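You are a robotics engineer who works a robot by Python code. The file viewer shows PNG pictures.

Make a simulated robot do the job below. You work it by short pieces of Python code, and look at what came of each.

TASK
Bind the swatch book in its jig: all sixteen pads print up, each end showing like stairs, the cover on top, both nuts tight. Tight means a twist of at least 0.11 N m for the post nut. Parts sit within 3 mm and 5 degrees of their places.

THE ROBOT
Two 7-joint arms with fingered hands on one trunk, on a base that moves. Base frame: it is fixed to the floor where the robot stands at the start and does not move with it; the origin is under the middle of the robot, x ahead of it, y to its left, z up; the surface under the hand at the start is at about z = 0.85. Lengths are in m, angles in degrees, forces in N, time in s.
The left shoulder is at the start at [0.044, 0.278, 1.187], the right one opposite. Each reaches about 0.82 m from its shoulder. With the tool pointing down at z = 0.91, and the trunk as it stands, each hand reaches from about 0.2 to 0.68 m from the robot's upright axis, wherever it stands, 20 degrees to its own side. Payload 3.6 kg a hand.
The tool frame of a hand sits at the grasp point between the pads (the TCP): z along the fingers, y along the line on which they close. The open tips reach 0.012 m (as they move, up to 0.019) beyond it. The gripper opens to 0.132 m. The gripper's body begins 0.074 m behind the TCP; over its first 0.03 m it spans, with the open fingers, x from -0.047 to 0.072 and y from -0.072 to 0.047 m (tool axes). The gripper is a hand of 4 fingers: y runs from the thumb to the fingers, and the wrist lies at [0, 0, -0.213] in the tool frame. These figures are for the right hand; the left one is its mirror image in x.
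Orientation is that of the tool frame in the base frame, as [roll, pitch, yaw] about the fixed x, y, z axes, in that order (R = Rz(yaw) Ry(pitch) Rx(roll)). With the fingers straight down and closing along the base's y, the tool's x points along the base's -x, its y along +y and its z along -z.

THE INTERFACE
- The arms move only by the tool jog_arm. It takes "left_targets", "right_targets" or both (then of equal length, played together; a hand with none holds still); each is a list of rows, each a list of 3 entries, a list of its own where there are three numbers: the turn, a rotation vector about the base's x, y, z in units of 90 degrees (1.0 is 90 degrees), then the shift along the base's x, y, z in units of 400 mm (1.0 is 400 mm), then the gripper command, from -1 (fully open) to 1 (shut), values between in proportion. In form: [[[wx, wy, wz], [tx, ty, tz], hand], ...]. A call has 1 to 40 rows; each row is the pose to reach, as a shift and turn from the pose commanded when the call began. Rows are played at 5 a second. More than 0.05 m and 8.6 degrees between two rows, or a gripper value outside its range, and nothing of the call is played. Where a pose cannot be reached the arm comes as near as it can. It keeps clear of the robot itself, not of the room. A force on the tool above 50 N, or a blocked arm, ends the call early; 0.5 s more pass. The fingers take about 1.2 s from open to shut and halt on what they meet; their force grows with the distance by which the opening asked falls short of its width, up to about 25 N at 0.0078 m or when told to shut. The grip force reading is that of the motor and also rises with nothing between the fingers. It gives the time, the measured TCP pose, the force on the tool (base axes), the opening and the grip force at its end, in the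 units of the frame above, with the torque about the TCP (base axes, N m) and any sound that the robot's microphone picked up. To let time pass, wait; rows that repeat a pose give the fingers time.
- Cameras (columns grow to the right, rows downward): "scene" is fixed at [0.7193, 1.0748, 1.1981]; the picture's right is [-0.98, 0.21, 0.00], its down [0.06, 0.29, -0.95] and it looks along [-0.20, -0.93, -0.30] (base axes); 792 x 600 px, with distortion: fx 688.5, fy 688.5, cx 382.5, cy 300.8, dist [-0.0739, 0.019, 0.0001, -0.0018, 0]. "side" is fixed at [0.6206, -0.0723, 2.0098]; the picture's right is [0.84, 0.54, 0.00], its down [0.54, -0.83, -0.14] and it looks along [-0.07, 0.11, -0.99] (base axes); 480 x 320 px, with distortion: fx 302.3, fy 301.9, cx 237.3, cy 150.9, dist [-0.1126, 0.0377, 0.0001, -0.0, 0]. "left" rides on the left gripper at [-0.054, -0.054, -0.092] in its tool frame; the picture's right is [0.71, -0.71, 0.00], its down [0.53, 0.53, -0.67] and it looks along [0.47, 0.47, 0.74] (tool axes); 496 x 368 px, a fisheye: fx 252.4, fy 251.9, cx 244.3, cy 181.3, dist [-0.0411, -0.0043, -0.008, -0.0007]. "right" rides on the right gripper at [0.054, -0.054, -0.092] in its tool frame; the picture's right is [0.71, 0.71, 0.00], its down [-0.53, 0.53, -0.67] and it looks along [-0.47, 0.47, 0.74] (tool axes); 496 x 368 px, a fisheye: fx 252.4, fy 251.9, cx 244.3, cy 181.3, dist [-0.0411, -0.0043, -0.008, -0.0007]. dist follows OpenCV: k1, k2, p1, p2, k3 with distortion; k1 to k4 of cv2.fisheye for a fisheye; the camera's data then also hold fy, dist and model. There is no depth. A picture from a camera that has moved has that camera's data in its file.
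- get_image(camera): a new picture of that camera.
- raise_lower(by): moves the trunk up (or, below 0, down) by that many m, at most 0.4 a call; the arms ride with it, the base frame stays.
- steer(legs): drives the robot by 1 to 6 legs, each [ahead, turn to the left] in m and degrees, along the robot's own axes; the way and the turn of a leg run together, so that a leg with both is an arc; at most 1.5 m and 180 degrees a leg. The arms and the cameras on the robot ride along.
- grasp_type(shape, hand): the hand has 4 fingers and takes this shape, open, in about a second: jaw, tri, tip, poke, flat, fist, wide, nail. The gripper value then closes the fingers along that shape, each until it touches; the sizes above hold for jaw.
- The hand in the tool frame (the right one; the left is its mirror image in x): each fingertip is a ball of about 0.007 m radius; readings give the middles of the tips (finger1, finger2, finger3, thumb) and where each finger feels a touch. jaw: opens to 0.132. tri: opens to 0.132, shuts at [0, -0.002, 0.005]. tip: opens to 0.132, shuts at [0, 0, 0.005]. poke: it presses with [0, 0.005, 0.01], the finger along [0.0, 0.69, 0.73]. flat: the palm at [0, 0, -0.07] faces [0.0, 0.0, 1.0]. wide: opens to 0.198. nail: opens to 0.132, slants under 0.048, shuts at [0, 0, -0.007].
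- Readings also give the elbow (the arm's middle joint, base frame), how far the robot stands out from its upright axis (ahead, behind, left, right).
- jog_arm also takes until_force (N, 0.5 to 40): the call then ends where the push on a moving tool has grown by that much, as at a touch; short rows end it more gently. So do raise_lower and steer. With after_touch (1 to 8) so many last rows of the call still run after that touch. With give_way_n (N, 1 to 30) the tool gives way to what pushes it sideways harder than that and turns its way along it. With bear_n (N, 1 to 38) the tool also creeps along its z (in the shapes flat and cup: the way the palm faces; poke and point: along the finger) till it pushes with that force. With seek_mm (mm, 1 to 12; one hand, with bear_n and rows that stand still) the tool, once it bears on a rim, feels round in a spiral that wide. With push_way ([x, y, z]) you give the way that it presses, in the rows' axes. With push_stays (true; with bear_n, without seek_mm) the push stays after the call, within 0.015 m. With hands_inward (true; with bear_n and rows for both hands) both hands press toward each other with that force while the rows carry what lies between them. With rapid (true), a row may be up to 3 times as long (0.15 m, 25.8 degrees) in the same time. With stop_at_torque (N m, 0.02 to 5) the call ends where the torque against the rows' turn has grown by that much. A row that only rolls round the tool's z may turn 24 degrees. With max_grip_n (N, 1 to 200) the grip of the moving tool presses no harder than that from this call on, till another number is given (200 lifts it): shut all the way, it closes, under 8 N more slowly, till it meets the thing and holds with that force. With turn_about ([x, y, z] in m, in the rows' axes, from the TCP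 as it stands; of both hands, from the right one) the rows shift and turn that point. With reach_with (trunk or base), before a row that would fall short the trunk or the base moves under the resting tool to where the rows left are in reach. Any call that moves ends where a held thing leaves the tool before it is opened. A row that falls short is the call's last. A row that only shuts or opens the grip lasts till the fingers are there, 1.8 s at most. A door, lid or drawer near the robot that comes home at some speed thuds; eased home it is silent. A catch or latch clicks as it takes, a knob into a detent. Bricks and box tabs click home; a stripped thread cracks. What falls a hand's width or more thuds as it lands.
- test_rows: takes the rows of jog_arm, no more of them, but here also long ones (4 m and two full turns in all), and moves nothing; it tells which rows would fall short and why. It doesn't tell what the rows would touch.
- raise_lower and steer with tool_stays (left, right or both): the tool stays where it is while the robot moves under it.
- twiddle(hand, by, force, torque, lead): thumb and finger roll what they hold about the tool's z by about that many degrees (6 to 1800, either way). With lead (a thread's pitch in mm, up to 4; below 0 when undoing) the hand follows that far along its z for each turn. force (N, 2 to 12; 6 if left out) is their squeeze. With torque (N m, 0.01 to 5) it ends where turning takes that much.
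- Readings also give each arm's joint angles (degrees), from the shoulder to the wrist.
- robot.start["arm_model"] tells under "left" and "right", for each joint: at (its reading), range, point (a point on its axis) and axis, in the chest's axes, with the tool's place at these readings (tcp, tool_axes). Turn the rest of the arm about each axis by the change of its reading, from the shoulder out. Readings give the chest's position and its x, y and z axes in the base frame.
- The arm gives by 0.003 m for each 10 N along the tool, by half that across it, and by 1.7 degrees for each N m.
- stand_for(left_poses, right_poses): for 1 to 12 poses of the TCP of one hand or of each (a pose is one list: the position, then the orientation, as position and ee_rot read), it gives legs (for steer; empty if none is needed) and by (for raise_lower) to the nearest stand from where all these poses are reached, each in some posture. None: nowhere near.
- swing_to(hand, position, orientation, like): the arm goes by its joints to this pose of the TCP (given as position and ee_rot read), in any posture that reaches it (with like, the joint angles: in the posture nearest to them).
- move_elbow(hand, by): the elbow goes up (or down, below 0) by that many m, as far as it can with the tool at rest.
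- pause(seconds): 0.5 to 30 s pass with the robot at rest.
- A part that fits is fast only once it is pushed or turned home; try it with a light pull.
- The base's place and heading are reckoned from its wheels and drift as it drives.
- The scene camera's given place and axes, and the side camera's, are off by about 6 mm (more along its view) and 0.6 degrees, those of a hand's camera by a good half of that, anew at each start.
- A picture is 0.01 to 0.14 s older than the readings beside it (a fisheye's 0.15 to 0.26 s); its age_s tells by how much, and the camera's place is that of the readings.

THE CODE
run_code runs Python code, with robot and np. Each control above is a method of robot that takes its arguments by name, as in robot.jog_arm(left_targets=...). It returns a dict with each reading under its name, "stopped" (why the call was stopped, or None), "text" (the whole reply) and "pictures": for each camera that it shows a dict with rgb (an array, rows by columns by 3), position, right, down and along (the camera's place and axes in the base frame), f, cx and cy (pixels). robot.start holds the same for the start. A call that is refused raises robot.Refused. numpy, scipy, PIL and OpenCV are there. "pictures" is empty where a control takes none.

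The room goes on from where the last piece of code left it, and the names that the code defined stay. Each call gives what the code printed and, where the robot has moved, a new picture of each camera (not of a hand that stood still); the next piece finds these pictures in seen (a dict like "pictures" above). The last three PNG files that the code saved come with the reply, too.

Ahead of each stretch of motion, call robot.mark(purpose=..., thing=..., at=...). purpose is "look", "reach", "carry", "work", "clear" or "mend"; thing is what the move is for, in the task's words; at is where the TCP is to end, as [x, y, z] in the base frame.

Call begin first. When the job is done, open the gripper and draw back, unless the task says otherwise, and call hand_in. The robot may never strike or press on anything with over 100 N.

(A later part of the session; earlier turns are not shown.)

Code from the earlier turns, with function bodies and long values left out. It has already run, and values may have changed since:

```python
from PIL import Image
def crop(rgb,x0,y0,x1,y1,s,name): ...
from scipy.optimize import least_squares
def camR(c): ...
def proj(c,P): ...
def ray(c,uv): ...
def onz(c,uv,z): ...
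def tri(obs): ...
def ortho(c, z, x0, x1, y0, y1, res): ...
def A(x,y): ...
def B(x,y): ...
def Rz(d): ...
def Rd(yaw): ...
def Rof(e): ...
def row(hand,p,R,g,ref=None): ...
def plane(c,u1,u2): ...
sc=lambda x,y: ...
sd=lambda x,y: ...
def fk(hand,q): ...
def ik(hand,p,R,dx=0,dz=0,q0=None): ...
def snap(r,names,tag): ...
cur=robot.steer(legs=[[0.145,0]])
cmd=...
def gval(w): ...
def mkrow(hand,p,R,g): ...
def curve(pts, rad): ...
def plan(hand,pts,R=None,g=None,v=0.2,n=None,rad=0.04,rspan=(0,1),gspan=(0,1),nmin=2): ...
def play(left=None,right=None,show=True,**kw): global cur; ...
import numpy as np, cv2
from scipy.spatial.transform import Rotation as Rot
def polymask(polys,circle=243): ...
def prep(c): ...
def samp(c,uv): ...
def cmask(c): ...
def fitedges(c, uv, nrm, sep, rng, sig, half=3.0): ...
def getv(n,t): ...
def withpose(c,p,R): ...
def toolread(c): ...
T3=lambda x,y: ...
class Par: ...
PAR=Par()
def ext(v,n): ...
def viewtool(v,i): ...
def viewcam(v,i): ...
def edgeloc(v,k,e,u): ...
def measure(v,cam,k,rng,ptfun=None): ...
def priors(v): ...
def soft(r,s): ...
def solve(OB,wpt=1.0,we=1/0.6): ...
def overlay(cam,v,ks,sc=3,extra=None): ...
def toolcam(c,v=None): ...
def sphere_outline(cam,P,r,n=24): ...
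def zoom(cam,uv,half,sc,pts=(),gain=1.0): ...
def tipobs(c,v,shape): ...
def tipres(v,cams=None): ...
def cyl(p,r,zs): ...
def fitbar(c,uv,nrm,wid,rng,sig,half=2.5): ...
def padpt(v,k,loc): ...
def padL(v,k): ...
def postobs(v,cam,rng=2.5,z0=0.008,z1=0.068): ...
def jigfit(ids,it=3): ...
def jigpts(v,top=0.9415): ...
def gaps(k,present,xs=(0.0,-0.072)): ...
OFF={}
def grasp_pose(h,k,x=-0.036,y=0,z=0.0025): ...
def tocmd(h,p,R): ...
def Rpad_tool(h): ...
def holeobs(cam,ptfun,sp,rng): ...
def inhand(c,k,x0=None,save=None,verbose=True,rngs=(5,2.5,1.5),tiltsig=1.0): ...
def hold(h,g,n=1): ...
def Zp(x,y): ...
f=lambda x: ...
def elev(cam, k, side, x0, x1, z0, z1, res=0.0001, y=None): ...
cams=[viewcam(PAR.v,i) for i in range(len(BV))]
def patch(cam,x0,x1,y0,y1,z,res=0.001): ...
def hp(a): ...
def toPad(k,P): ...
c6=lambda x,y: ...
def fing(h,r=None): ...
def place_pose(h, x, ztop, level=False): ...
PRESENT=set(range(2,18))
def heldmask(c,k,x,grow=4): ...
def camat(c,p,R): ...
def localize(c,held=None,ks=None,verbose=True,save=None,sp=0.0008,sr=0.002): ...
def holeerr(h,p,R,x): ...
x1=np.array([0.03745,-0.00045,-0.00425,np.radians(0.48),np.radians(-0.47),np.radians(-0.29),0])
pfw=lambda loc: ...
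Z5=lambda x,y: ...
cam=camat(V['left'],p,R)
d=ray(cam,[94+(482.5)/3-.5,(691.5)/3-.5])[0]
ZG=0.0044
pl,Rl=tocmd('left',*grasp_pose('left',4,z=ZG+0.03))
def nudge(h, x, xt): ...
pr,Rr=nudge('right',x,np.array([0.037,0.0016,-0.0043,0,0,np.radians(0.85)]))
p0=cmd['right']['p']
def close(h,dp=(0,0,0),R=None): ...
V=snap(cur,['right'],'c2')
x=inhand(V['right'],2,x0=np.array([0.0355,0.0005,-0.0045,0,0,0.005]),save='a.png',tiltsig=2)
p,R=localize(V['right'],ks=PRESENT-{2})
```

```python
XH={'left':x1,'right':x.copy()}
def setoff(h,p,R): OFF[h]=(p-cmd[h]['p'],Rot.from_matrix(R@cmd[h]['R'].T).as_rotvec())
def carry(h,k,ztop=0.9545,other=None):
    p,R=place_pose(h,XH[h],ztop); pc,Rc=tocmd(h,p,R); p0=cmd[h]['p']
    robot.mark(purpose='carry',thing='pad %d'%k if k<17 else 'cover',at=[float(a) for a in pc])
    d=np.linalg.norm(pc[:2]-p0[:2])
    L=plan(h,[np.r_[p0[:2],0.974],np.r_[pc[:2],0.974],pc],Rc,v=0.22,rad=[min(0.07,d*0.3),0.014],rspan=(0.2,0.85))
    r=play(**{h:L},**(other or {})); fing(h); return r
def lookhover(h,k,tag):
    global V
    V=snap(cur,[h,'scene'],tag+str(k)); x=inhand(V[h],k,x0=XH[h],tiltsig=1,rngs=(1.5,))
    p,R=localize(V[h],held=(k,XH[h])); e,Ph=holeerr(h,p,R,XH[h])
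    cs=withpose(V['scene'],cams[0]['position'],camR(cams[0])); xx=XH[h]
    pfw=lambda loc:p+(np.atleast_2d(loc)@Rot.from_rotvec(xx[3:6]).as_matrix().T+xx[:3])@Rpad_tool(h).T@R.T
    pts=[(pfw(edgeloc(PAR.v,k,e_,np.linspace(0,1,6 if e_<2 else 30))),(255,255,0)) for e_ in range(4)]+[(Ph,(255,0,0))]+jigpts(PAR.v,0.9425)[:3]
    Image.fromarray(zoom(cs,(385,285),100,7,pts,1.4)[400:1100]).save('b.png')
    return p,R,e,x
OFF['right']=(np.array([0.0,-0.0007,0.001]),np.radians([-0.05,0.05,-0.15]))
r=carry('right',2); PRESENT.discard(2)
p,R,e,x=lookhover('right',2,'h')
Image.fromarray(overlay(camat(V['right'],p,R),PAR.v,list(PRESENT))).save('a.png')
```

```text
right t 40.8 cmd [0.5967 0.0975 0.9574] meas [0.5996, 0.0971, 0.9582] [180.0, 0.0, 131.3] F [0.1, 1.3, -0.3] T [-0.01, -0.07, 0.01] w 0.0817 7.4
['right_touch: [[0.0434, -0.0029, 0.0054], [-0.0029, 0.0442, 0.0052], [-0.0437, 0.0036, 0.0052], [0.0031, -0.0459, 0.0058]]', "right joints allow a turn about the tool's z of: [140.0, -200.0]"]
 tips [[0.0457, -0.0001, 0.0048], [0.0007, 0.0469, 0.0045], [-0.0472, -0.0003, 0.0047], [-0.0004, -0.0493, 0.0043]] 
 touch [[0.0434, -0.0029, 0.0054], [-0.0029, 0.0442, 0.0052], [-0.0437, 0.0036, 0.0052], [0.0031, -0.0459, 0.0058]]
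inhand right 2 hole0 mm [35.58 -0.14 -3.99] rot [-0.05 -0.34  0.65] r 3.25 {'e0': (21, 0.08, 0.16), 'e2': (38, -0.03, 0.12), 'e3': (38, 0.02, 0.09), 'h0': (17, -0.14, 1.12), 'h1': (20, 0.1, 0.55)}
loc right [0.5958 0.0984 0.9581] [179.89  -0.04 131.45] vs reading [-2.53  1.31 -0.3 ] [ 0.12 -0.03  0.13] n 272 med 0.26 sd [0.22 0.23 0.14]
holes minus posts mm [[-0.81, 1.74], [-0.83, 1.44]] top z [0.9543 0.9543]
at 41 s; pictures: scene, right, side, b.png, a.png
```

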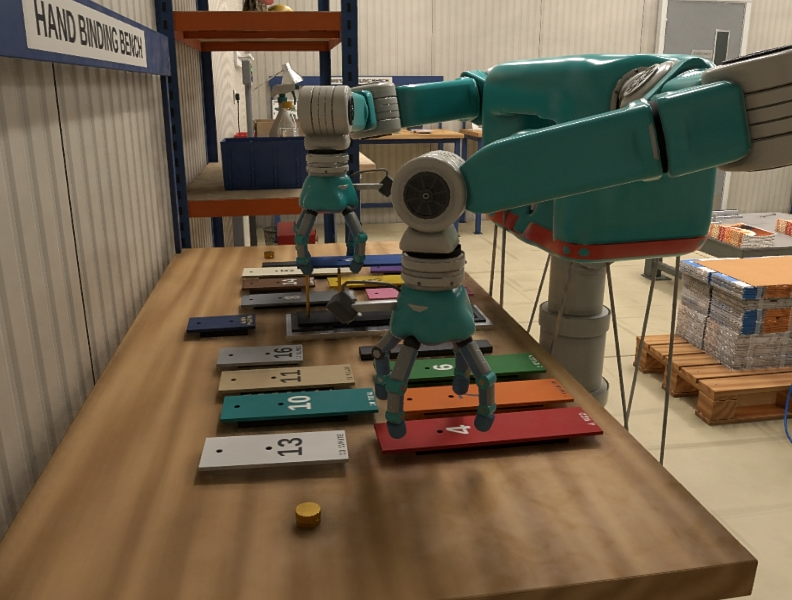

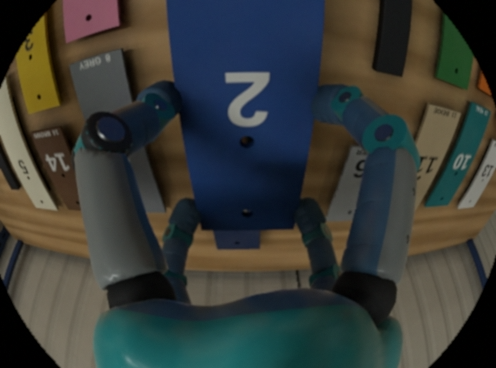

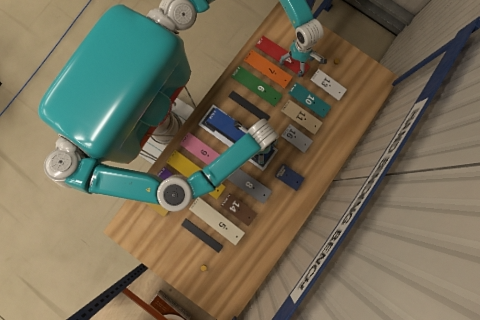

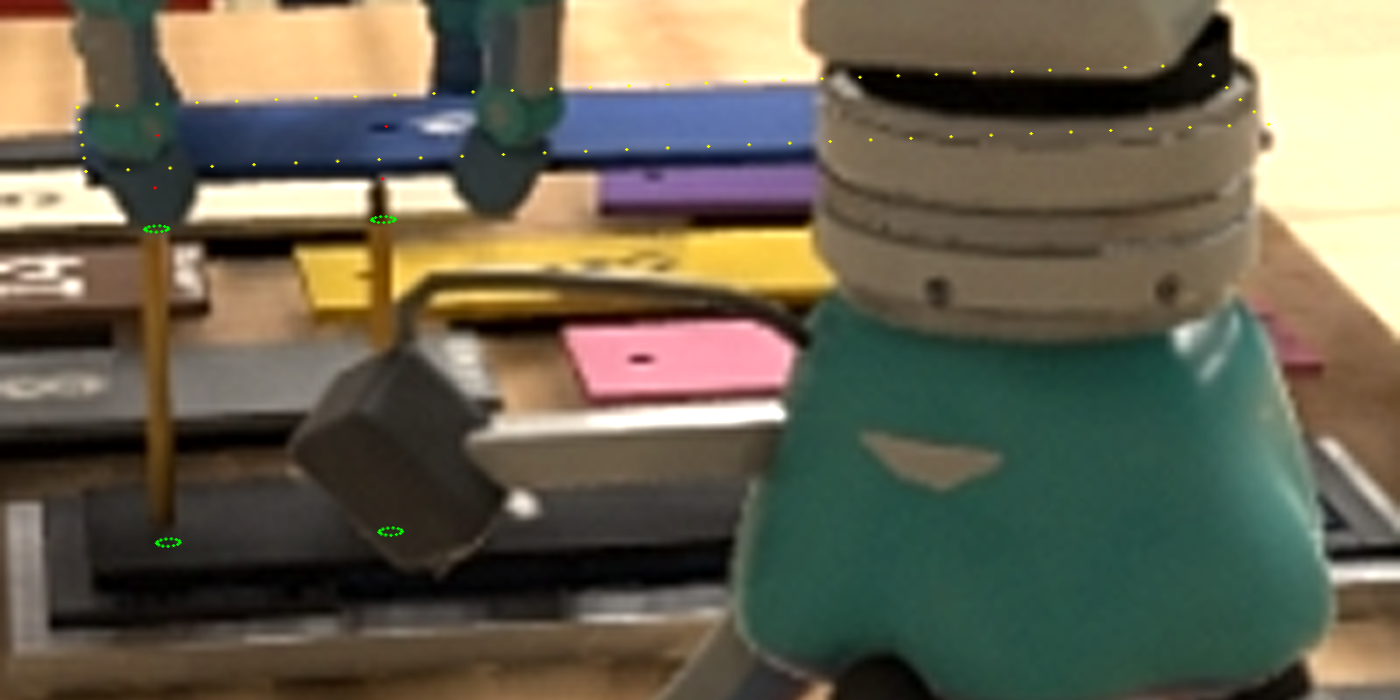

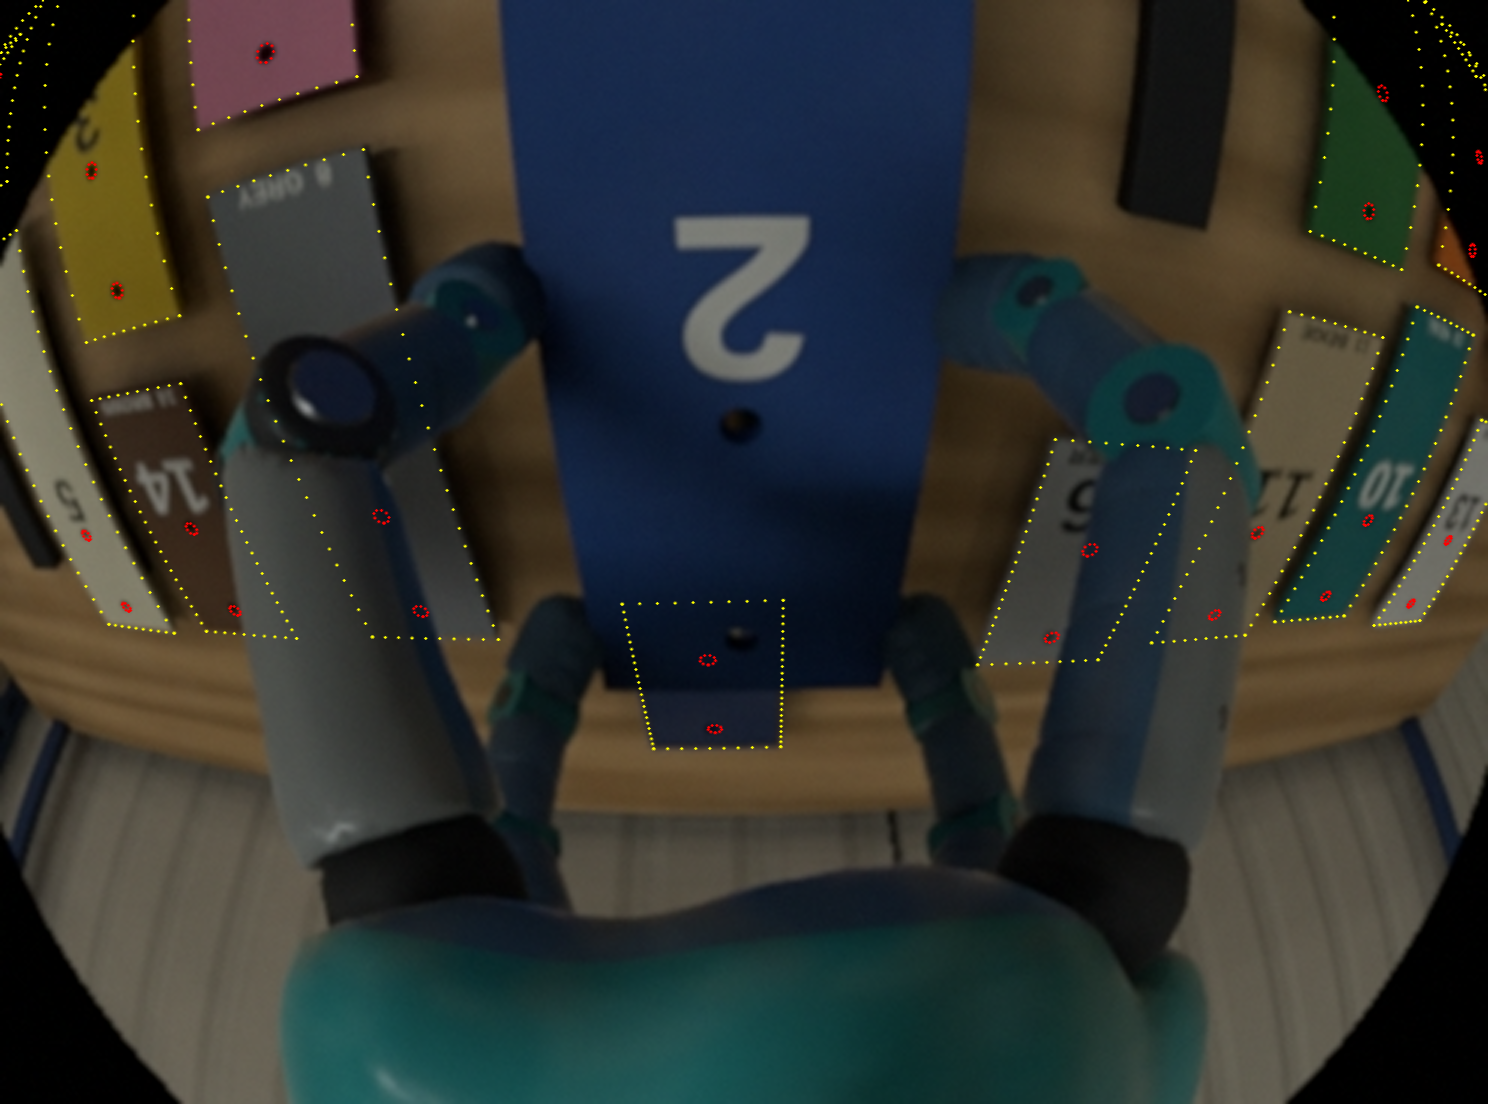

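```python
def corrected(h,p,R,ztop,bias=(0,0)):
    setoff(h,p,R); pt,Rt=place_pose(h,XH[h],ztop); pt=pt+[bias[0],bias[1],0]
    dyaw=Rot.from_matrix(Rt@R.T).as_rotvec()[2]
    return cmd[h]['p']+(pt-p),Rot.from_rotvec([0,0,dyaw]).as_matrix()@cmd[h]['R']
pc,Rc=corrected('right',p,R,0.9495,bias=(-0.0002,0)); print(pc-cmd['right']['p'])
r=play(right=plan('right',[pc],Rc,n=3))
p,R,e,x=lookhover('right',2,'hh'); print(toolread(V['right'])[0])
Image.fromarray(zoom(V['right'],(246,175),60,8,[],3.0)).save('a.png')
```

```text
[ 0.0006 -0.0015 -0.0048]
right t 41.9 cmd [0.5973 0.096  0.9526] meas [0.5976, 0.0942, 0.9529] [179.9, 0.0, 130.8] F [0.8, 0.2, -0.2] T [-0.01, -0.05, 0.01] w 0.0817 7.9
['right_touch: [[0.044, -0.0028, 0.0046], [-0.003, 0.0443, 0.0053], [-0.0441, 0.0021, 0.0046], [0.003, -0.0459, 0.0053]]', "right joints allow a turn about the tool's z of: [140.0, -200.0]"]
inhand right 2 hole0 mm [35.54 -0.12 -4.02] rot [ 0.02 -0.34  0.67] r 3.29 {'e0': (21, 0.01, 0.21), 'e2': (38, -0.04, 0.11), 'e3': (38, 0.01, 0.1), 'h0': (20, -0.02, 0.44)}
loc right [0.596  0.0964 0.9535] [179.89  -0.04 130.95] vs reading [-1.72  1.9   0.75] [ 0.09 -0.03  0.13] n 274 med 0.25 sd [0.22 0.23 0.14]
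holes minus posts mm [[-0.64, -0.54], [-0.63, -0.41]] top z [0.9496 0.9496]
[0.5977 0.0945 0.9527]
at 42 s; pictures: scene, right, side, b.png, a.png
```

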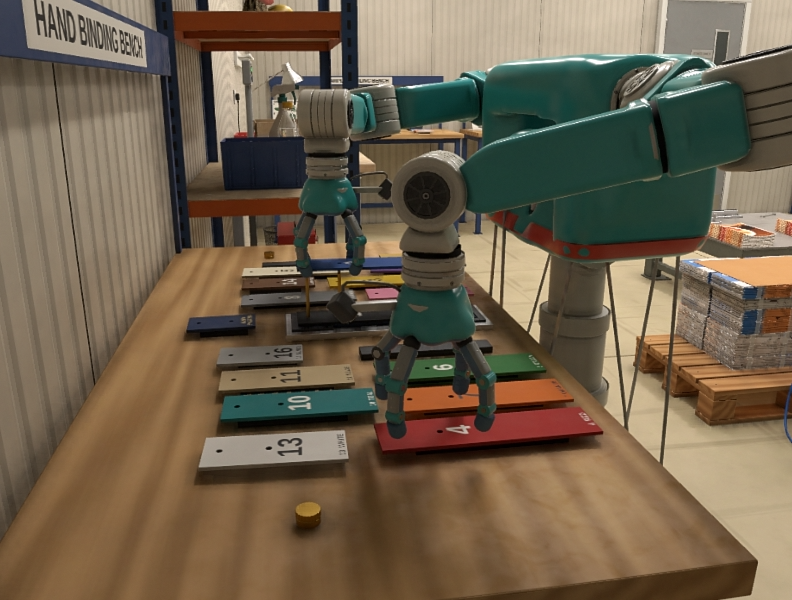

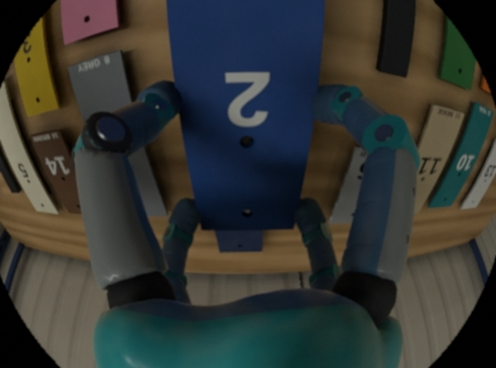

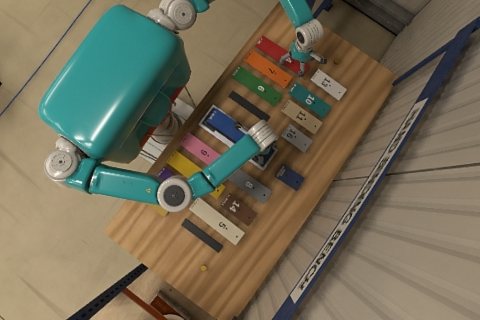

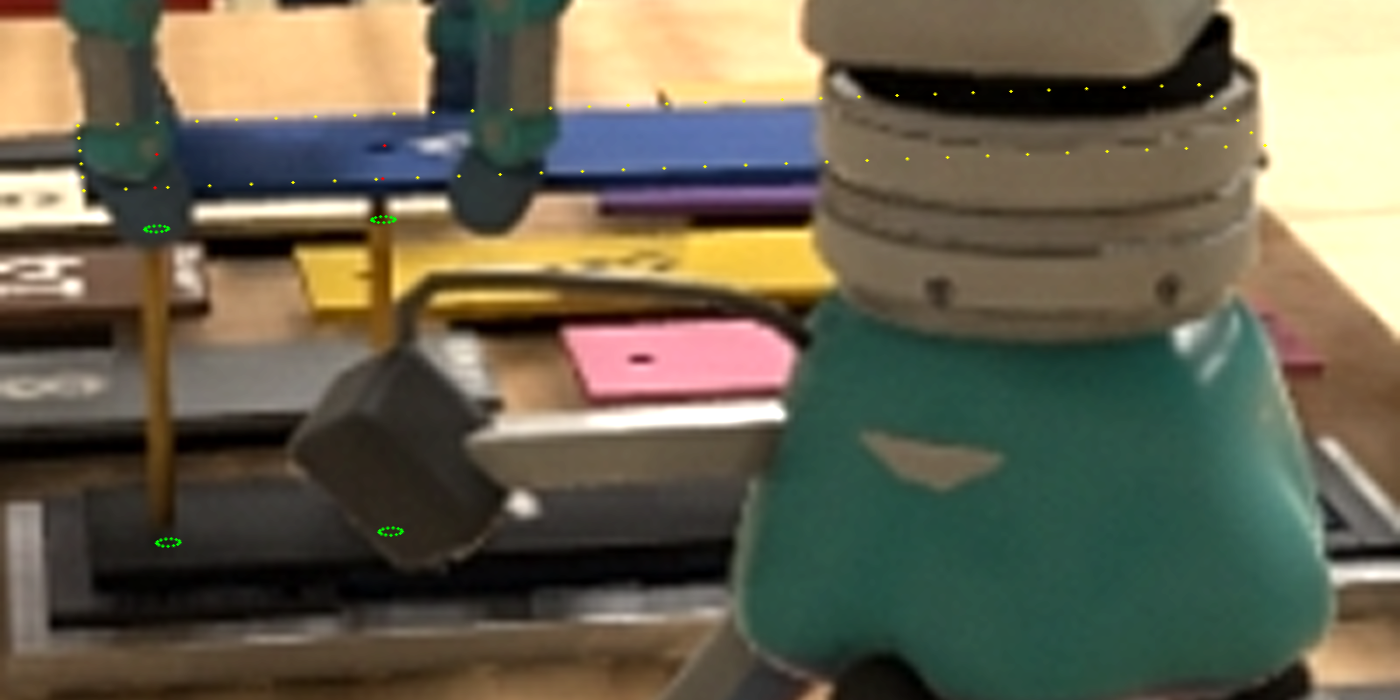

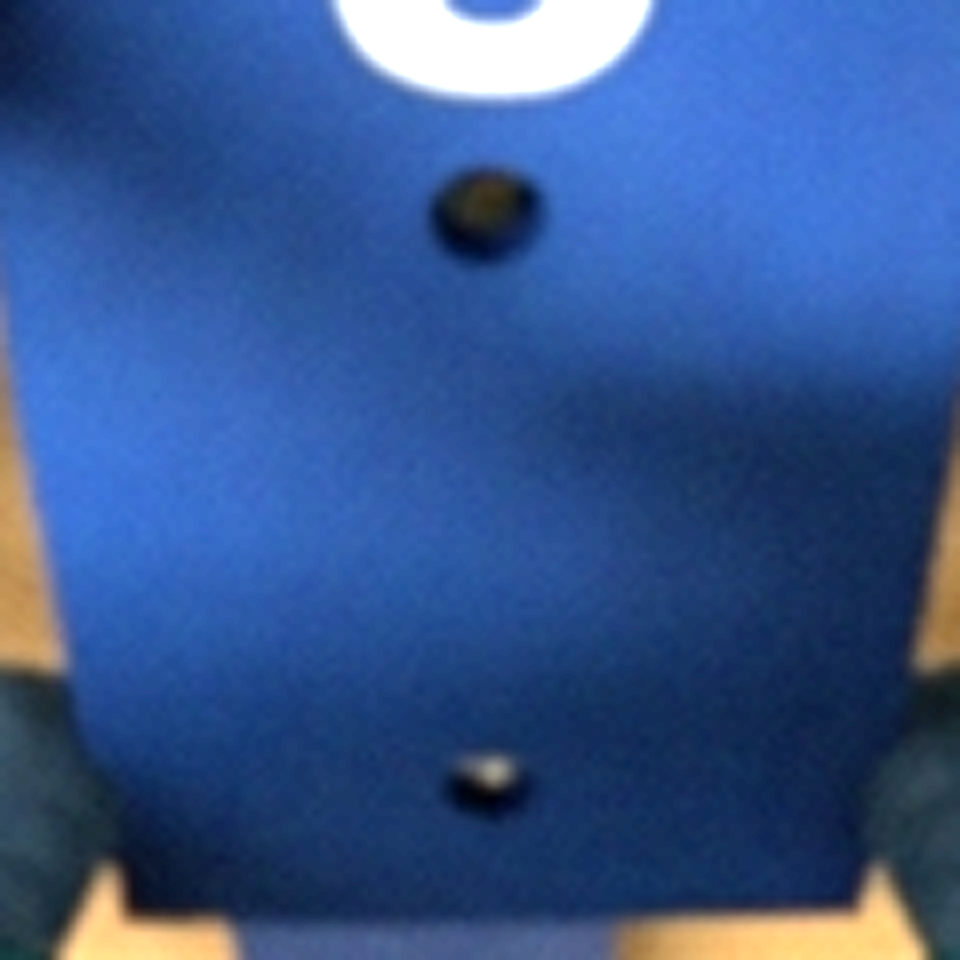

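```python
def insert(h,dxy,depth=0.0125):
    c=cmd[h]; dz=np.cumsum([0.0012]*5+[0.0015,0.002,0.003]); dz*=depth/dz[-1]
    r=play(**{h:[(c['p']+[dxy[0],dxy[1],-d],c['R'],c['g']) for d in dz]},until_force=3.5); fing(h); return r
r=insert('right',(0.0004,0.0003))
p,R,e,x=lookhover('right',2,'i'); print(toolread(V['right'])[0])
cam=camat(V['right'],p,R)
Image.fromarray(zoom(cam,(246,180),60,8,jigpts(PAR.v,0.9425)[2:3],3.0)).save('a.png')
```

```text
right t 44.2 cmd [0.5977 0.0963 0.9401] meas [0.5984, 0.0966, 0.9415] [180.0, 0.0, 131.0] F [0.7, -0.3, -0.1] T [0.02, -0.06, 0.0] w 0.0817 7.4
['right_touch: [[0.0432, -0.0023, 0.0044], [-0.0032, 0.0441, 0.0048], [-0.0439, 0.003, 0.0055], [0.0032, -0.0465, 0.0045]]', "right joints allow a turn about the tool's z of: [140.0, -200.0]"]
 tips [[0.0457, -0.0001, 0.0048], [0.0007, 0.0469, 0.0045], [-0.0472, -0.0003, 0.0047], [-0.0004, -0.0493, 0.0043]] 
 touch [[0.0432, -0.0023, 0.0044], [-0.0032, 0.0441, 0.0048], [-0.0439, 0.003, 0.0055], [0.0032, -0.0465, 0.0045]]
inhand right 2 hole0 mm [35.58 -0.04 -3.85] rot [-0.54 -0.3   0.66] r 3.0 {'e0': (19, 0.02, 0.14), 'e2': (38, -0.02, 0.1), 'e3': (38, -0.02, 0.08)}
loc right [0.5963 0.0976 0.9418] [179.91  -0.06 130.96] vs reading [-1.58  0.87 -0.03] [ 0.09 -0.01 -0.01] n 261 med 0.24 sd [0.24 0.22 0.14]
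holes minus posts mm [[-0.35, 0.64], [-0.35, 0.76]] top z [0.9379 0.9379]
[0.5979 0.0967 0.9418]
at 44 s; pictures: scene, right, side, b.png, a.png
```

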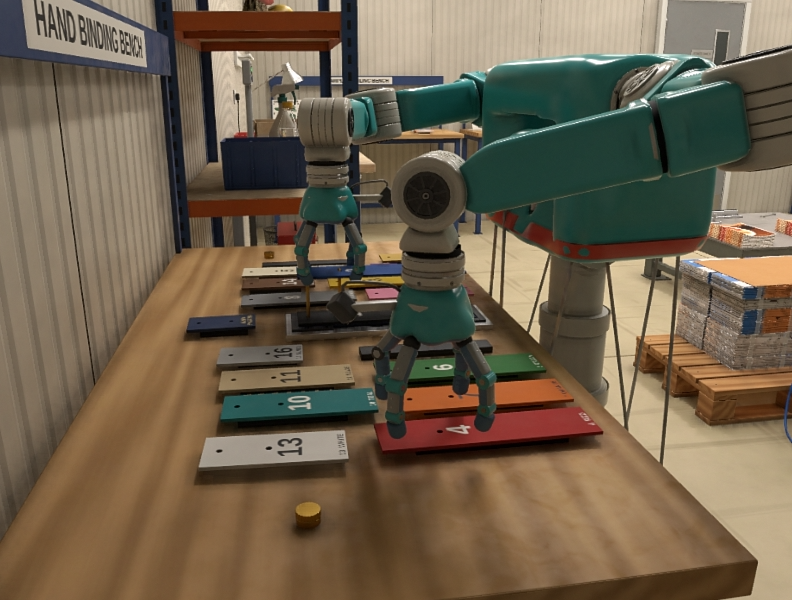

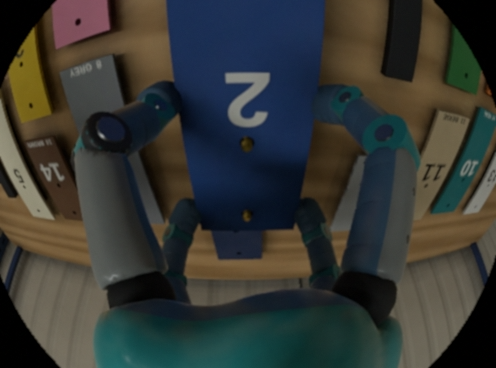

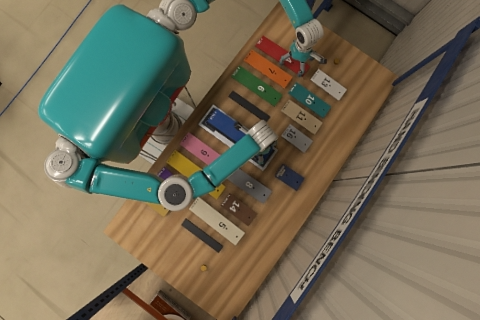

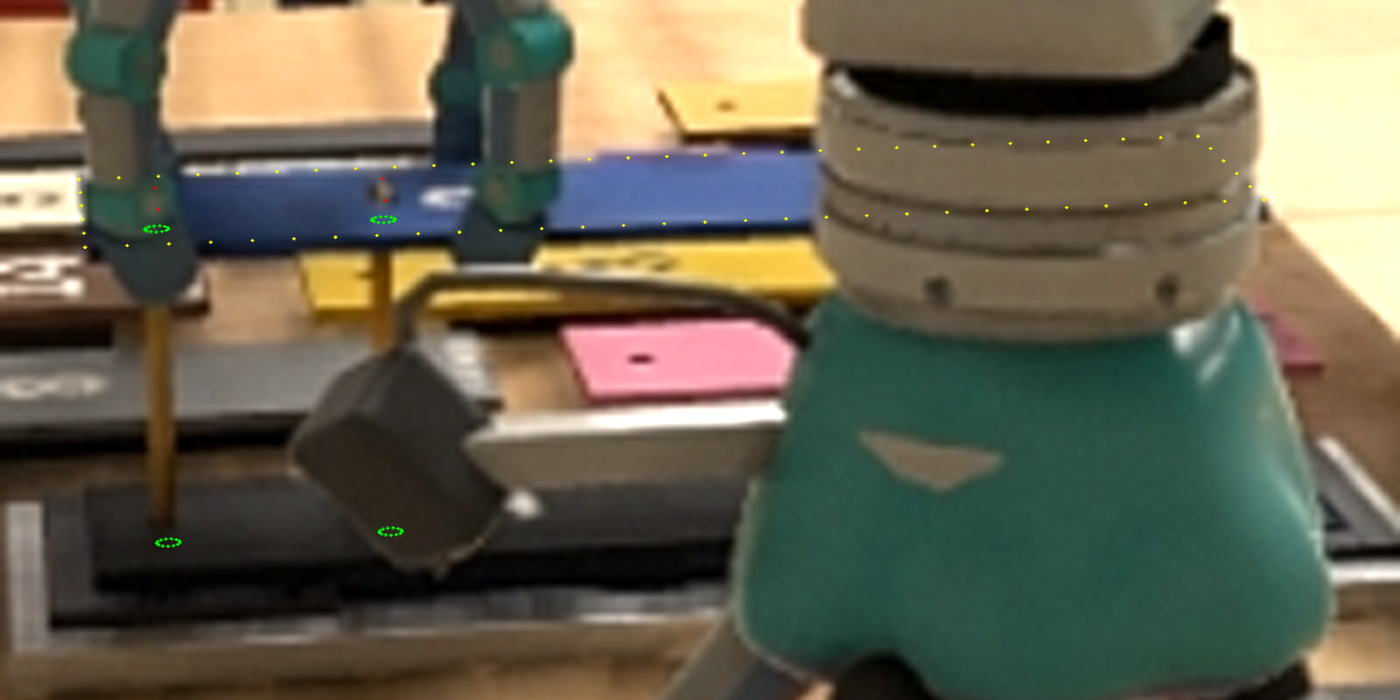

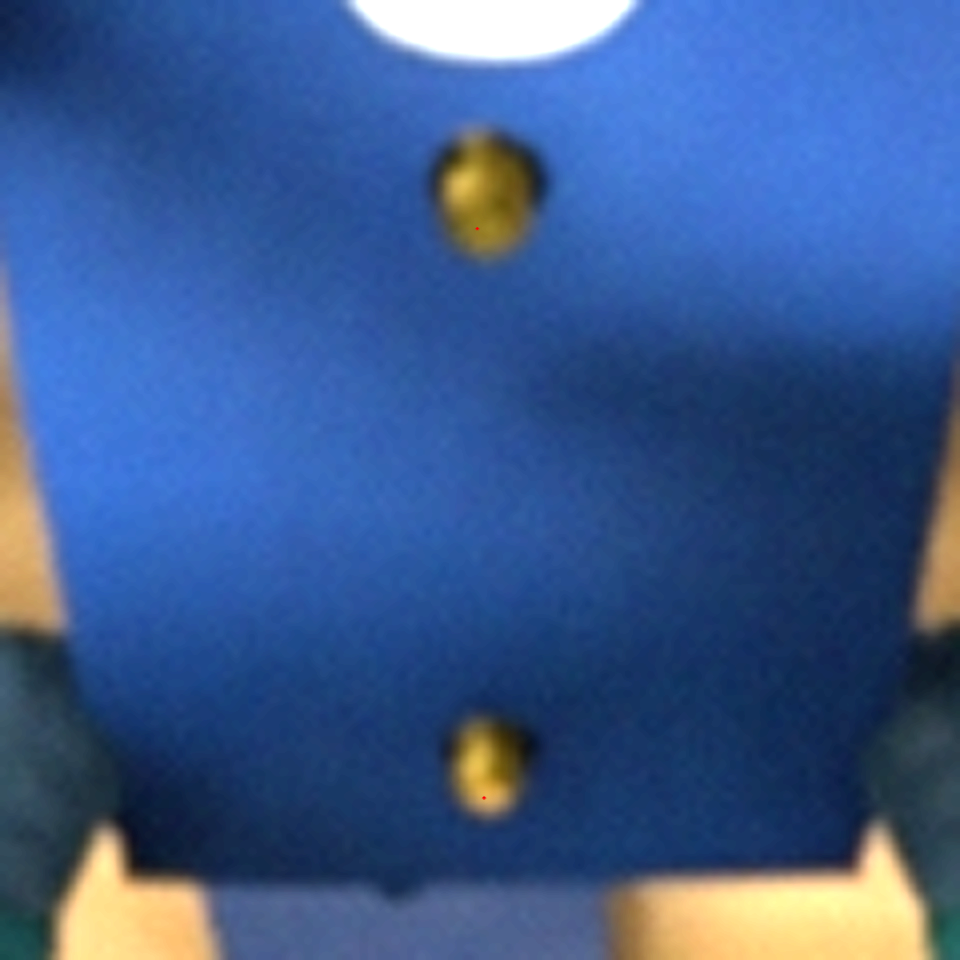

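```python
BIAS={'left':(0.0,0.0),'right':(-0.0002,0.00045)}
ZB=0.8632
def lower(h,k,p,e,gap=0.0016):
    c=cmd[h]; zt=max(ZB+0.004*k+gap-XH[h][2],0.8772)-(p[2]-c['p'][2]); d=-0.6*(e.mean(0)-BIAS[h])
    D=c['p'][2]-zt; n=max(3,int(np.ceil(D/0.0046))+2); t=np.arange(1,n+1)/n
    w=np.minimum(1,np.minimum((np.arange(n)+1.5)/2.5,(n-np.arange(n))/3)); u=np.cumsum(w)/w.sum()
    r=play(**{h:[(c['p']+[d[0]*min(1,3*a),d[1]*min(1,3*a),-D*a],c['R'],c['g']) for a in u]},until_force=4); return r
def release(h,k):
    robot.mark(purpose='clear',thing='pad %d'%k if k<17 else 'cover',at=[float(a) for a in np.r_[cmd[h]['p'][:2],0.97]])
    return play(**{h:hold(h,gval(0.100),1)})
def togo(h,k,off,dz=0.0,y=0.0,dyaw=0.0,g=0.100,v=0.22):
    OFF[h]=(np.array(off)*1e-3,OFF[h][1]); p,R=tocmd(h,*grasp_pose(h,k,y=y,z=ZG+dz)); R=Rz(dyaw)@R; p0=cmd[h]['p']
    robot.mark(purpose='reach',thing='pad %d'%k if k<17 else 'cover',at=[float(a) for a in p])
    return plan(h,[np.r_[p0[:2],0.984],np.r_[p[:2],0.96],p],R,gval(g),v=v,rad=[0.024,0.06],rspan=(0.35,0.8),gspan=(0.3,0.7))
def lookgrasp(h,k,tag='g',x0=None):
    global V
    V=snap(cur,[h],tag+str(k)); return inhand(V[h],k,x0=np.array([0.036,0,-ZG,0,0,0]) if x0 is None else x0,save='a.png')
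r=lower('right',2,p,e); print(cur['right_touch'])
V=snap(cur,['right','scene'],'d2'); p,R=localize(V['right'],held=(2,XH['right'])); e,Ph=holeerr('right',p,R,XH['right'])
crop(V['scene']['rgb'],270,240,510,360,6,'b.png')
if Ph[0,2]<ZB+0.008+0.0045:
    release('right',2)
    r=play(right=togo('right',3,(-0.5,0,1.2))); fing('right')
    x=lookgrasp('right',3)
```

```text
right t 45.2 cmd [0.5987 0.0965 0.9405] meas [0.5987, 0.0965, 0.9405] [180.0, 0.0, 131.0] F [0.3, 1.0, -0.8] T [0.01, -0.04, 0.0] w 0.0736 8.1
STOPPED stopped in row 3 (right hand): the force on the tool changed by as much as was asked; the commanded pose now lies on the row's line, as far along as the tool got
['right_touch: [[0.0423, -0.0031, 0.0048], -, -, [0.0032, -0.0459, 0.0012]]', "right joints allow a turn about the tool's z of: [140.0, -200.0]", "stopped in row 3 (right hand): the force on the tool changed by as much as was asked; the commanded pose now lies on the row's line, as far along as the tool got"]
[[0.0423, -0.0031, 0.0048], None, None, [0.0032, -0.0459, 0.0012]]
loc right [0.5975 0.0977 0.9399] [179.93  -0.06 130.95] vs reading [-1.06  0.47 -0.75] [0.06 0.03 0.03] n 247 med 0.23 sd [0.19 0.23 0.13]
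holes minus posts mm [[0.83, 0.77], [0.83, 0.89]] top z [0.9361 0.9361]
at 45 s; pictures: scene, right, side, b.png
```

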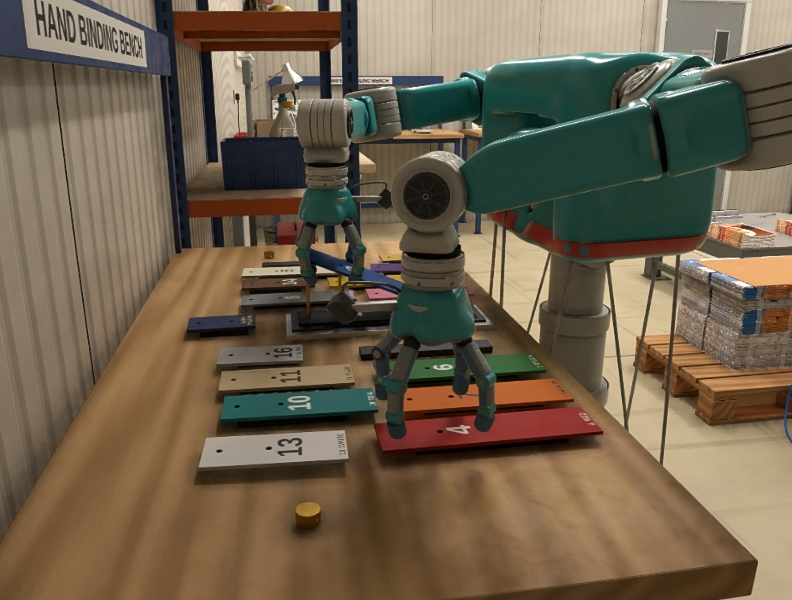

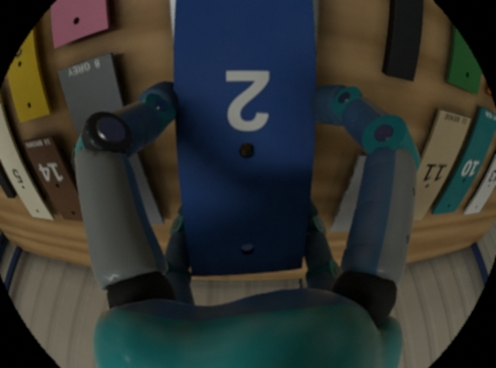

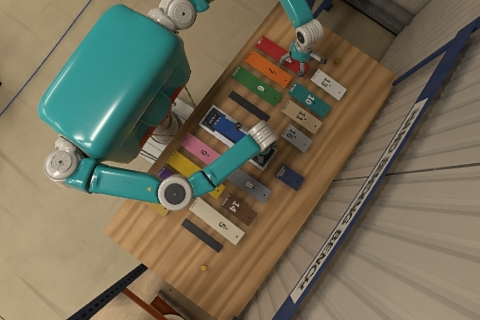

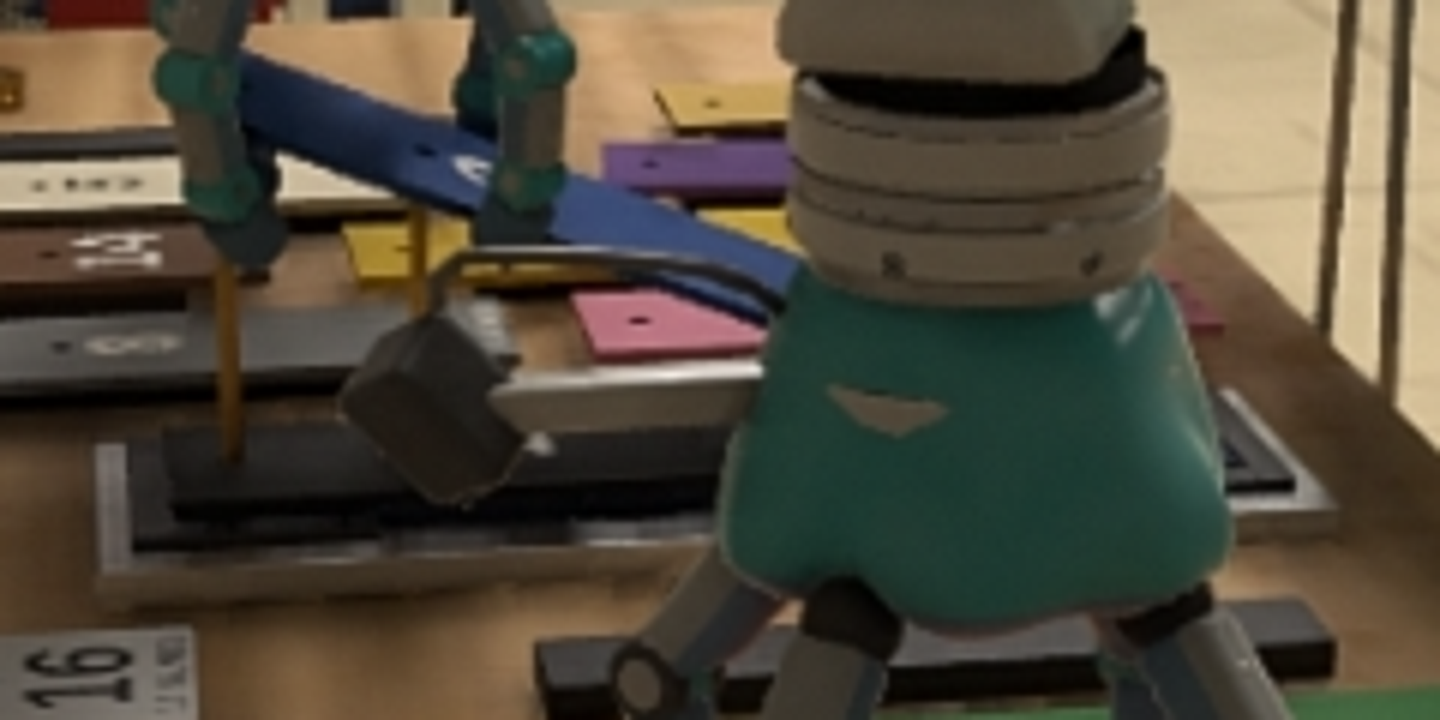

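```python
c=V['right']; tc=toolcam(c); Rn=Rpad_tool('right')
locs=np.array([[0,0,0],[-0.0482,0,0],[0.016,0.029,0],[0.016,-0.029,0]]); uvs=np.array([[247.5,247.5],[246.5,150.5],[302,267.5],[191.5,274]])
f=lambda x:(proj(tc,(locs@Rot.from_rotvec(x[3:6]).as_matrix().T+x[:3])@Rn.T)-uvs).ravel()
s=least_squares(f,[0.03,0,0.026,0,-0.4,0],x_scale=1e-3);print(s.x,s.fun)
x=inhand(c,2,x0=s.x,save='a.png',rngs=(3,1.5),tiltsig=10)
Rp=Rot.from_rotvec(x[3:6]).as_matrix()
for sy in(1,-1): print((np.array([[a,sy*0.029,-0.002] for a in(0.016,-0.06,-0.07,-0.08,-0.233)])@Rp.T+x[:3])*1000)
print(cur['right_fingertips'])
d1=getv('left','d1'); Image.fromarray(zoom(d1,(253,205),36,12,[],1.8)).save('b.png')
```

```text
[ 0.0281 -0.0002  0.025  -0.074  -0.3475 -0.0004] [-0.1199  0.7369  0.0194 -0.351  -0.2884 -0.169   0.3921 -0.2108]
inhand right 2 hole0 mm [29.39 -0.36 24.55] rot [ -5.24 -22.67  -0.6 ] r 3.18 {'e0': (17, 0.06, 0.15), 'e2': (37, -0.02, 0.14), 'e3': (36, 0.0, 0.13), 'h0': (20, 0.0, 0.34)}
[[  45.7327   28.4616   26.3628]
 [ -24.3942   27.873    -2.9267]
 [ -33.6214   27.7956   -6.7806]
 [ -42.8487   27.7181  -10.6344]
 [-184.0252   26.5332  -69.5988]]
[[  44.1116  -29.2961   31.4047]
 [ -26.0153  -29.8847    2.1152]
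 [ -35.2425  -29.9621   -1.7387]
 [ -44.4697  -30.0396   -5.5926]
 [-185.6462  -31.2245  -64.5569]]
[[0.0448, -0.0005, 0.004], [0.0004, 0.0341, 0.0038], [-0.0341, -0.0001, 0.0042], [0.0003, -0.0484, 0.0049]]
at 45 s; pictures: a.png, b.png
```

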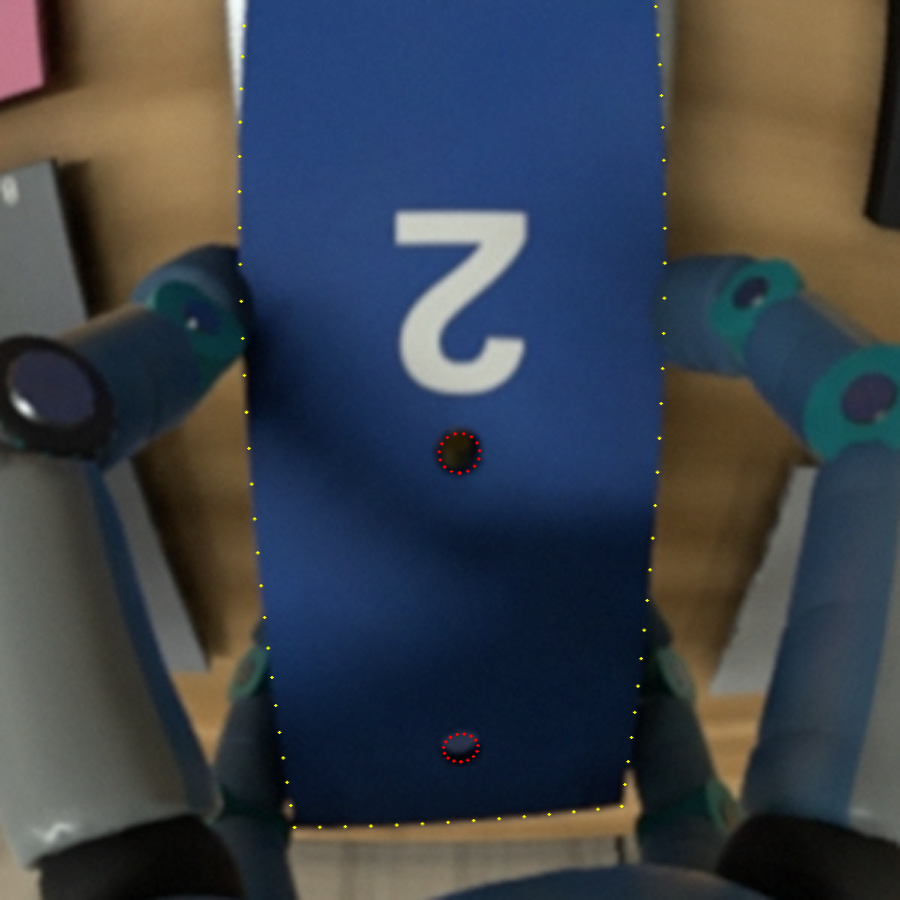

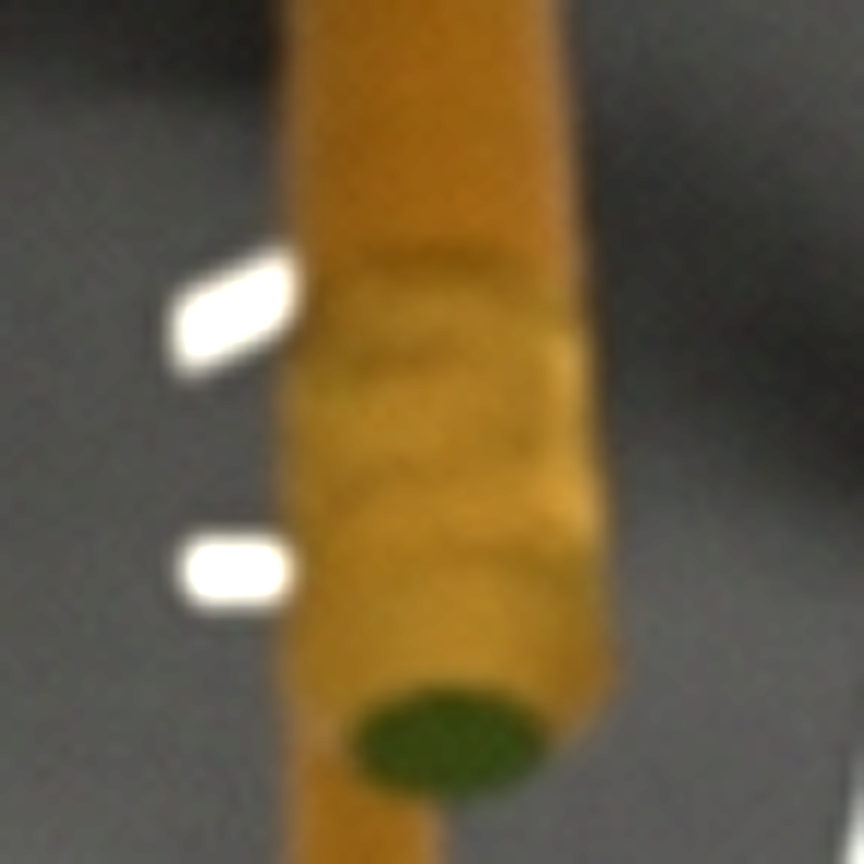

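```python
Vs=snap(cur,['side','scene'],'riser')
def fixedcam(c):
    i=0 if c['name']=='scene' else 1; return withpose(c,cams[i]['position'],camR(cams[i]))
def padortho(cam,k,z,x0=0.04,x1=-0.28,w=0.06,res=0.0004):
    X,Y=np.meshgrid(np.arange(x0,x1,-res),np.arange(w,-w,-res),indexing='ij')
    P=padpt(PAR.v,k,np.stack([X.ravel(),Y.ravel(),0*X.ravel()],1)); P[:,2]=z
    im=(np.clip(samp(cam,proj(cam,P)).reshape(X.shape+(3,)),0,1)*255).astype(np.uint8).copy()
    im[::8,int(w/res)]=(255,255,0)
    for yy in(0.029,-0.029): im[::8,int((w-yy)/res)]=(0,255,0)
    for xx in np.arange(0,x1,-0.05): im[int((x0-xx)/res),::8]=(255,0,0)
    return im
Image.fromarray(np.hstack([padortho(fixedcam(Vs['side']),2,0.8585),padortho(fixedcam(Vs['scene']),2,0.8585),padortho(fixedcam(Vs['side']),1,0.8585),padortho(fixedcam(getv('scene','d1')),1,0.8585)])).save('a.png')
```

```text
at 45 s; pictures: a.png
```

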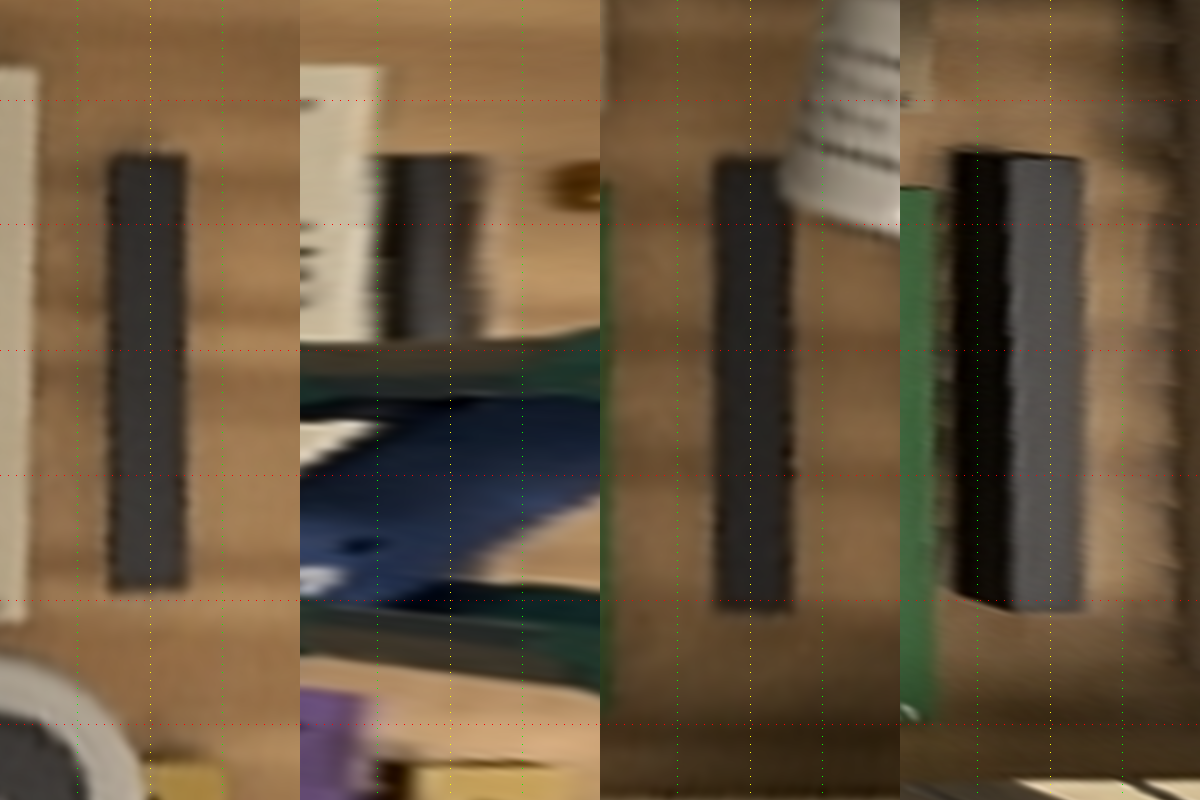

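```python
OFF['right']=(np.array([0.0,-0.0007,0.001]),np.radians([-0.05,0.05,-0.15]))
pf_,Rf_=tocmd('right',*grasp_pose('right',2,x=-0.035,y=-0.004,z=ZG))
robot.mark(purpose='mend',thing='pad 2',at=[float(a) for a in pf_])
p0=cmd['right']['p']
r=play(right=plan('right',[np.r_[p0[:2],0.992],np.r_[pf_[:2],0.992],pf_+[0,0,0.085]],Rf_,v=0.15,rad=[0.02,0.03],rspan=(0.2,0.8)));fing('right')
V=snap(cur,['right','scene'],'m2'); x=inhand(V['right'],2,x0=x,save='a.png',rngs=(5,3,1.5),tiltsig=10)
crop(V['scene']['rgb'],220,180,440,310,6,'b.png')
```

```text
right t 50.5 cmd [ 0.674  -0.2931  0.9509] meas [0.6729, -0.2921, 0.9505] [179.9, -0.1, 131.4] F [-0.1, 0.5, 0.2] T [-0.01, -0.02, 0.03] w 0.0776 1.7
['right_touch: [[0.0432, -0.0035, 0.0047], -, -, [0.0038, -0.046, 0.0]]', "right joints allow a turn about the tool's z of: [170.0, -170.0]"]
 tips [[0.0457, 0.0, 0.0058], [-0.0001, 0.041, 0.0057], [-0.0409, 0.0001, 0.0066], [0.0003, -0.0484, 0.0049]] 
 touch [[0.0432, -0.0035, 0.0047], None, None, [0.0038, -0.046, 0.0]]
Traceback (most recent call last):
  File "code40", line 7, in <module>
    V=snap(cur,['right','scene'],'m2'); x=inhand(V['right'],2,x0=x,save='a.png',rngs=(5,3,1.5),tiltsig=10)
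                                          ~~~~~~^^^^^^^^^^^^^^^^^^^^^^^^^^^^^^^^^^^^^^^^^^^^^^^^^^^^^^^^^^
  File "code15", line 37, in inhand
    s=least_squares(f,x,x_scale=1e-3); x=s.x
  File "code15", line 36, in f
    return np.r_[soft(np.concatenate(list(r.values())),0.4)/0.5,(x[:6]-xi[:6])/[.005,.003,.002,np.radians(tiltsig),np.radians(tiltsig),0.05],x[6]/0.0005]
                      ~~~~~~~~~~~~~~^^^^^^^^^^^^^^^^^^
ValueError: need at least one array to concatenate
at 50 s; pictures: scene, right, side
```

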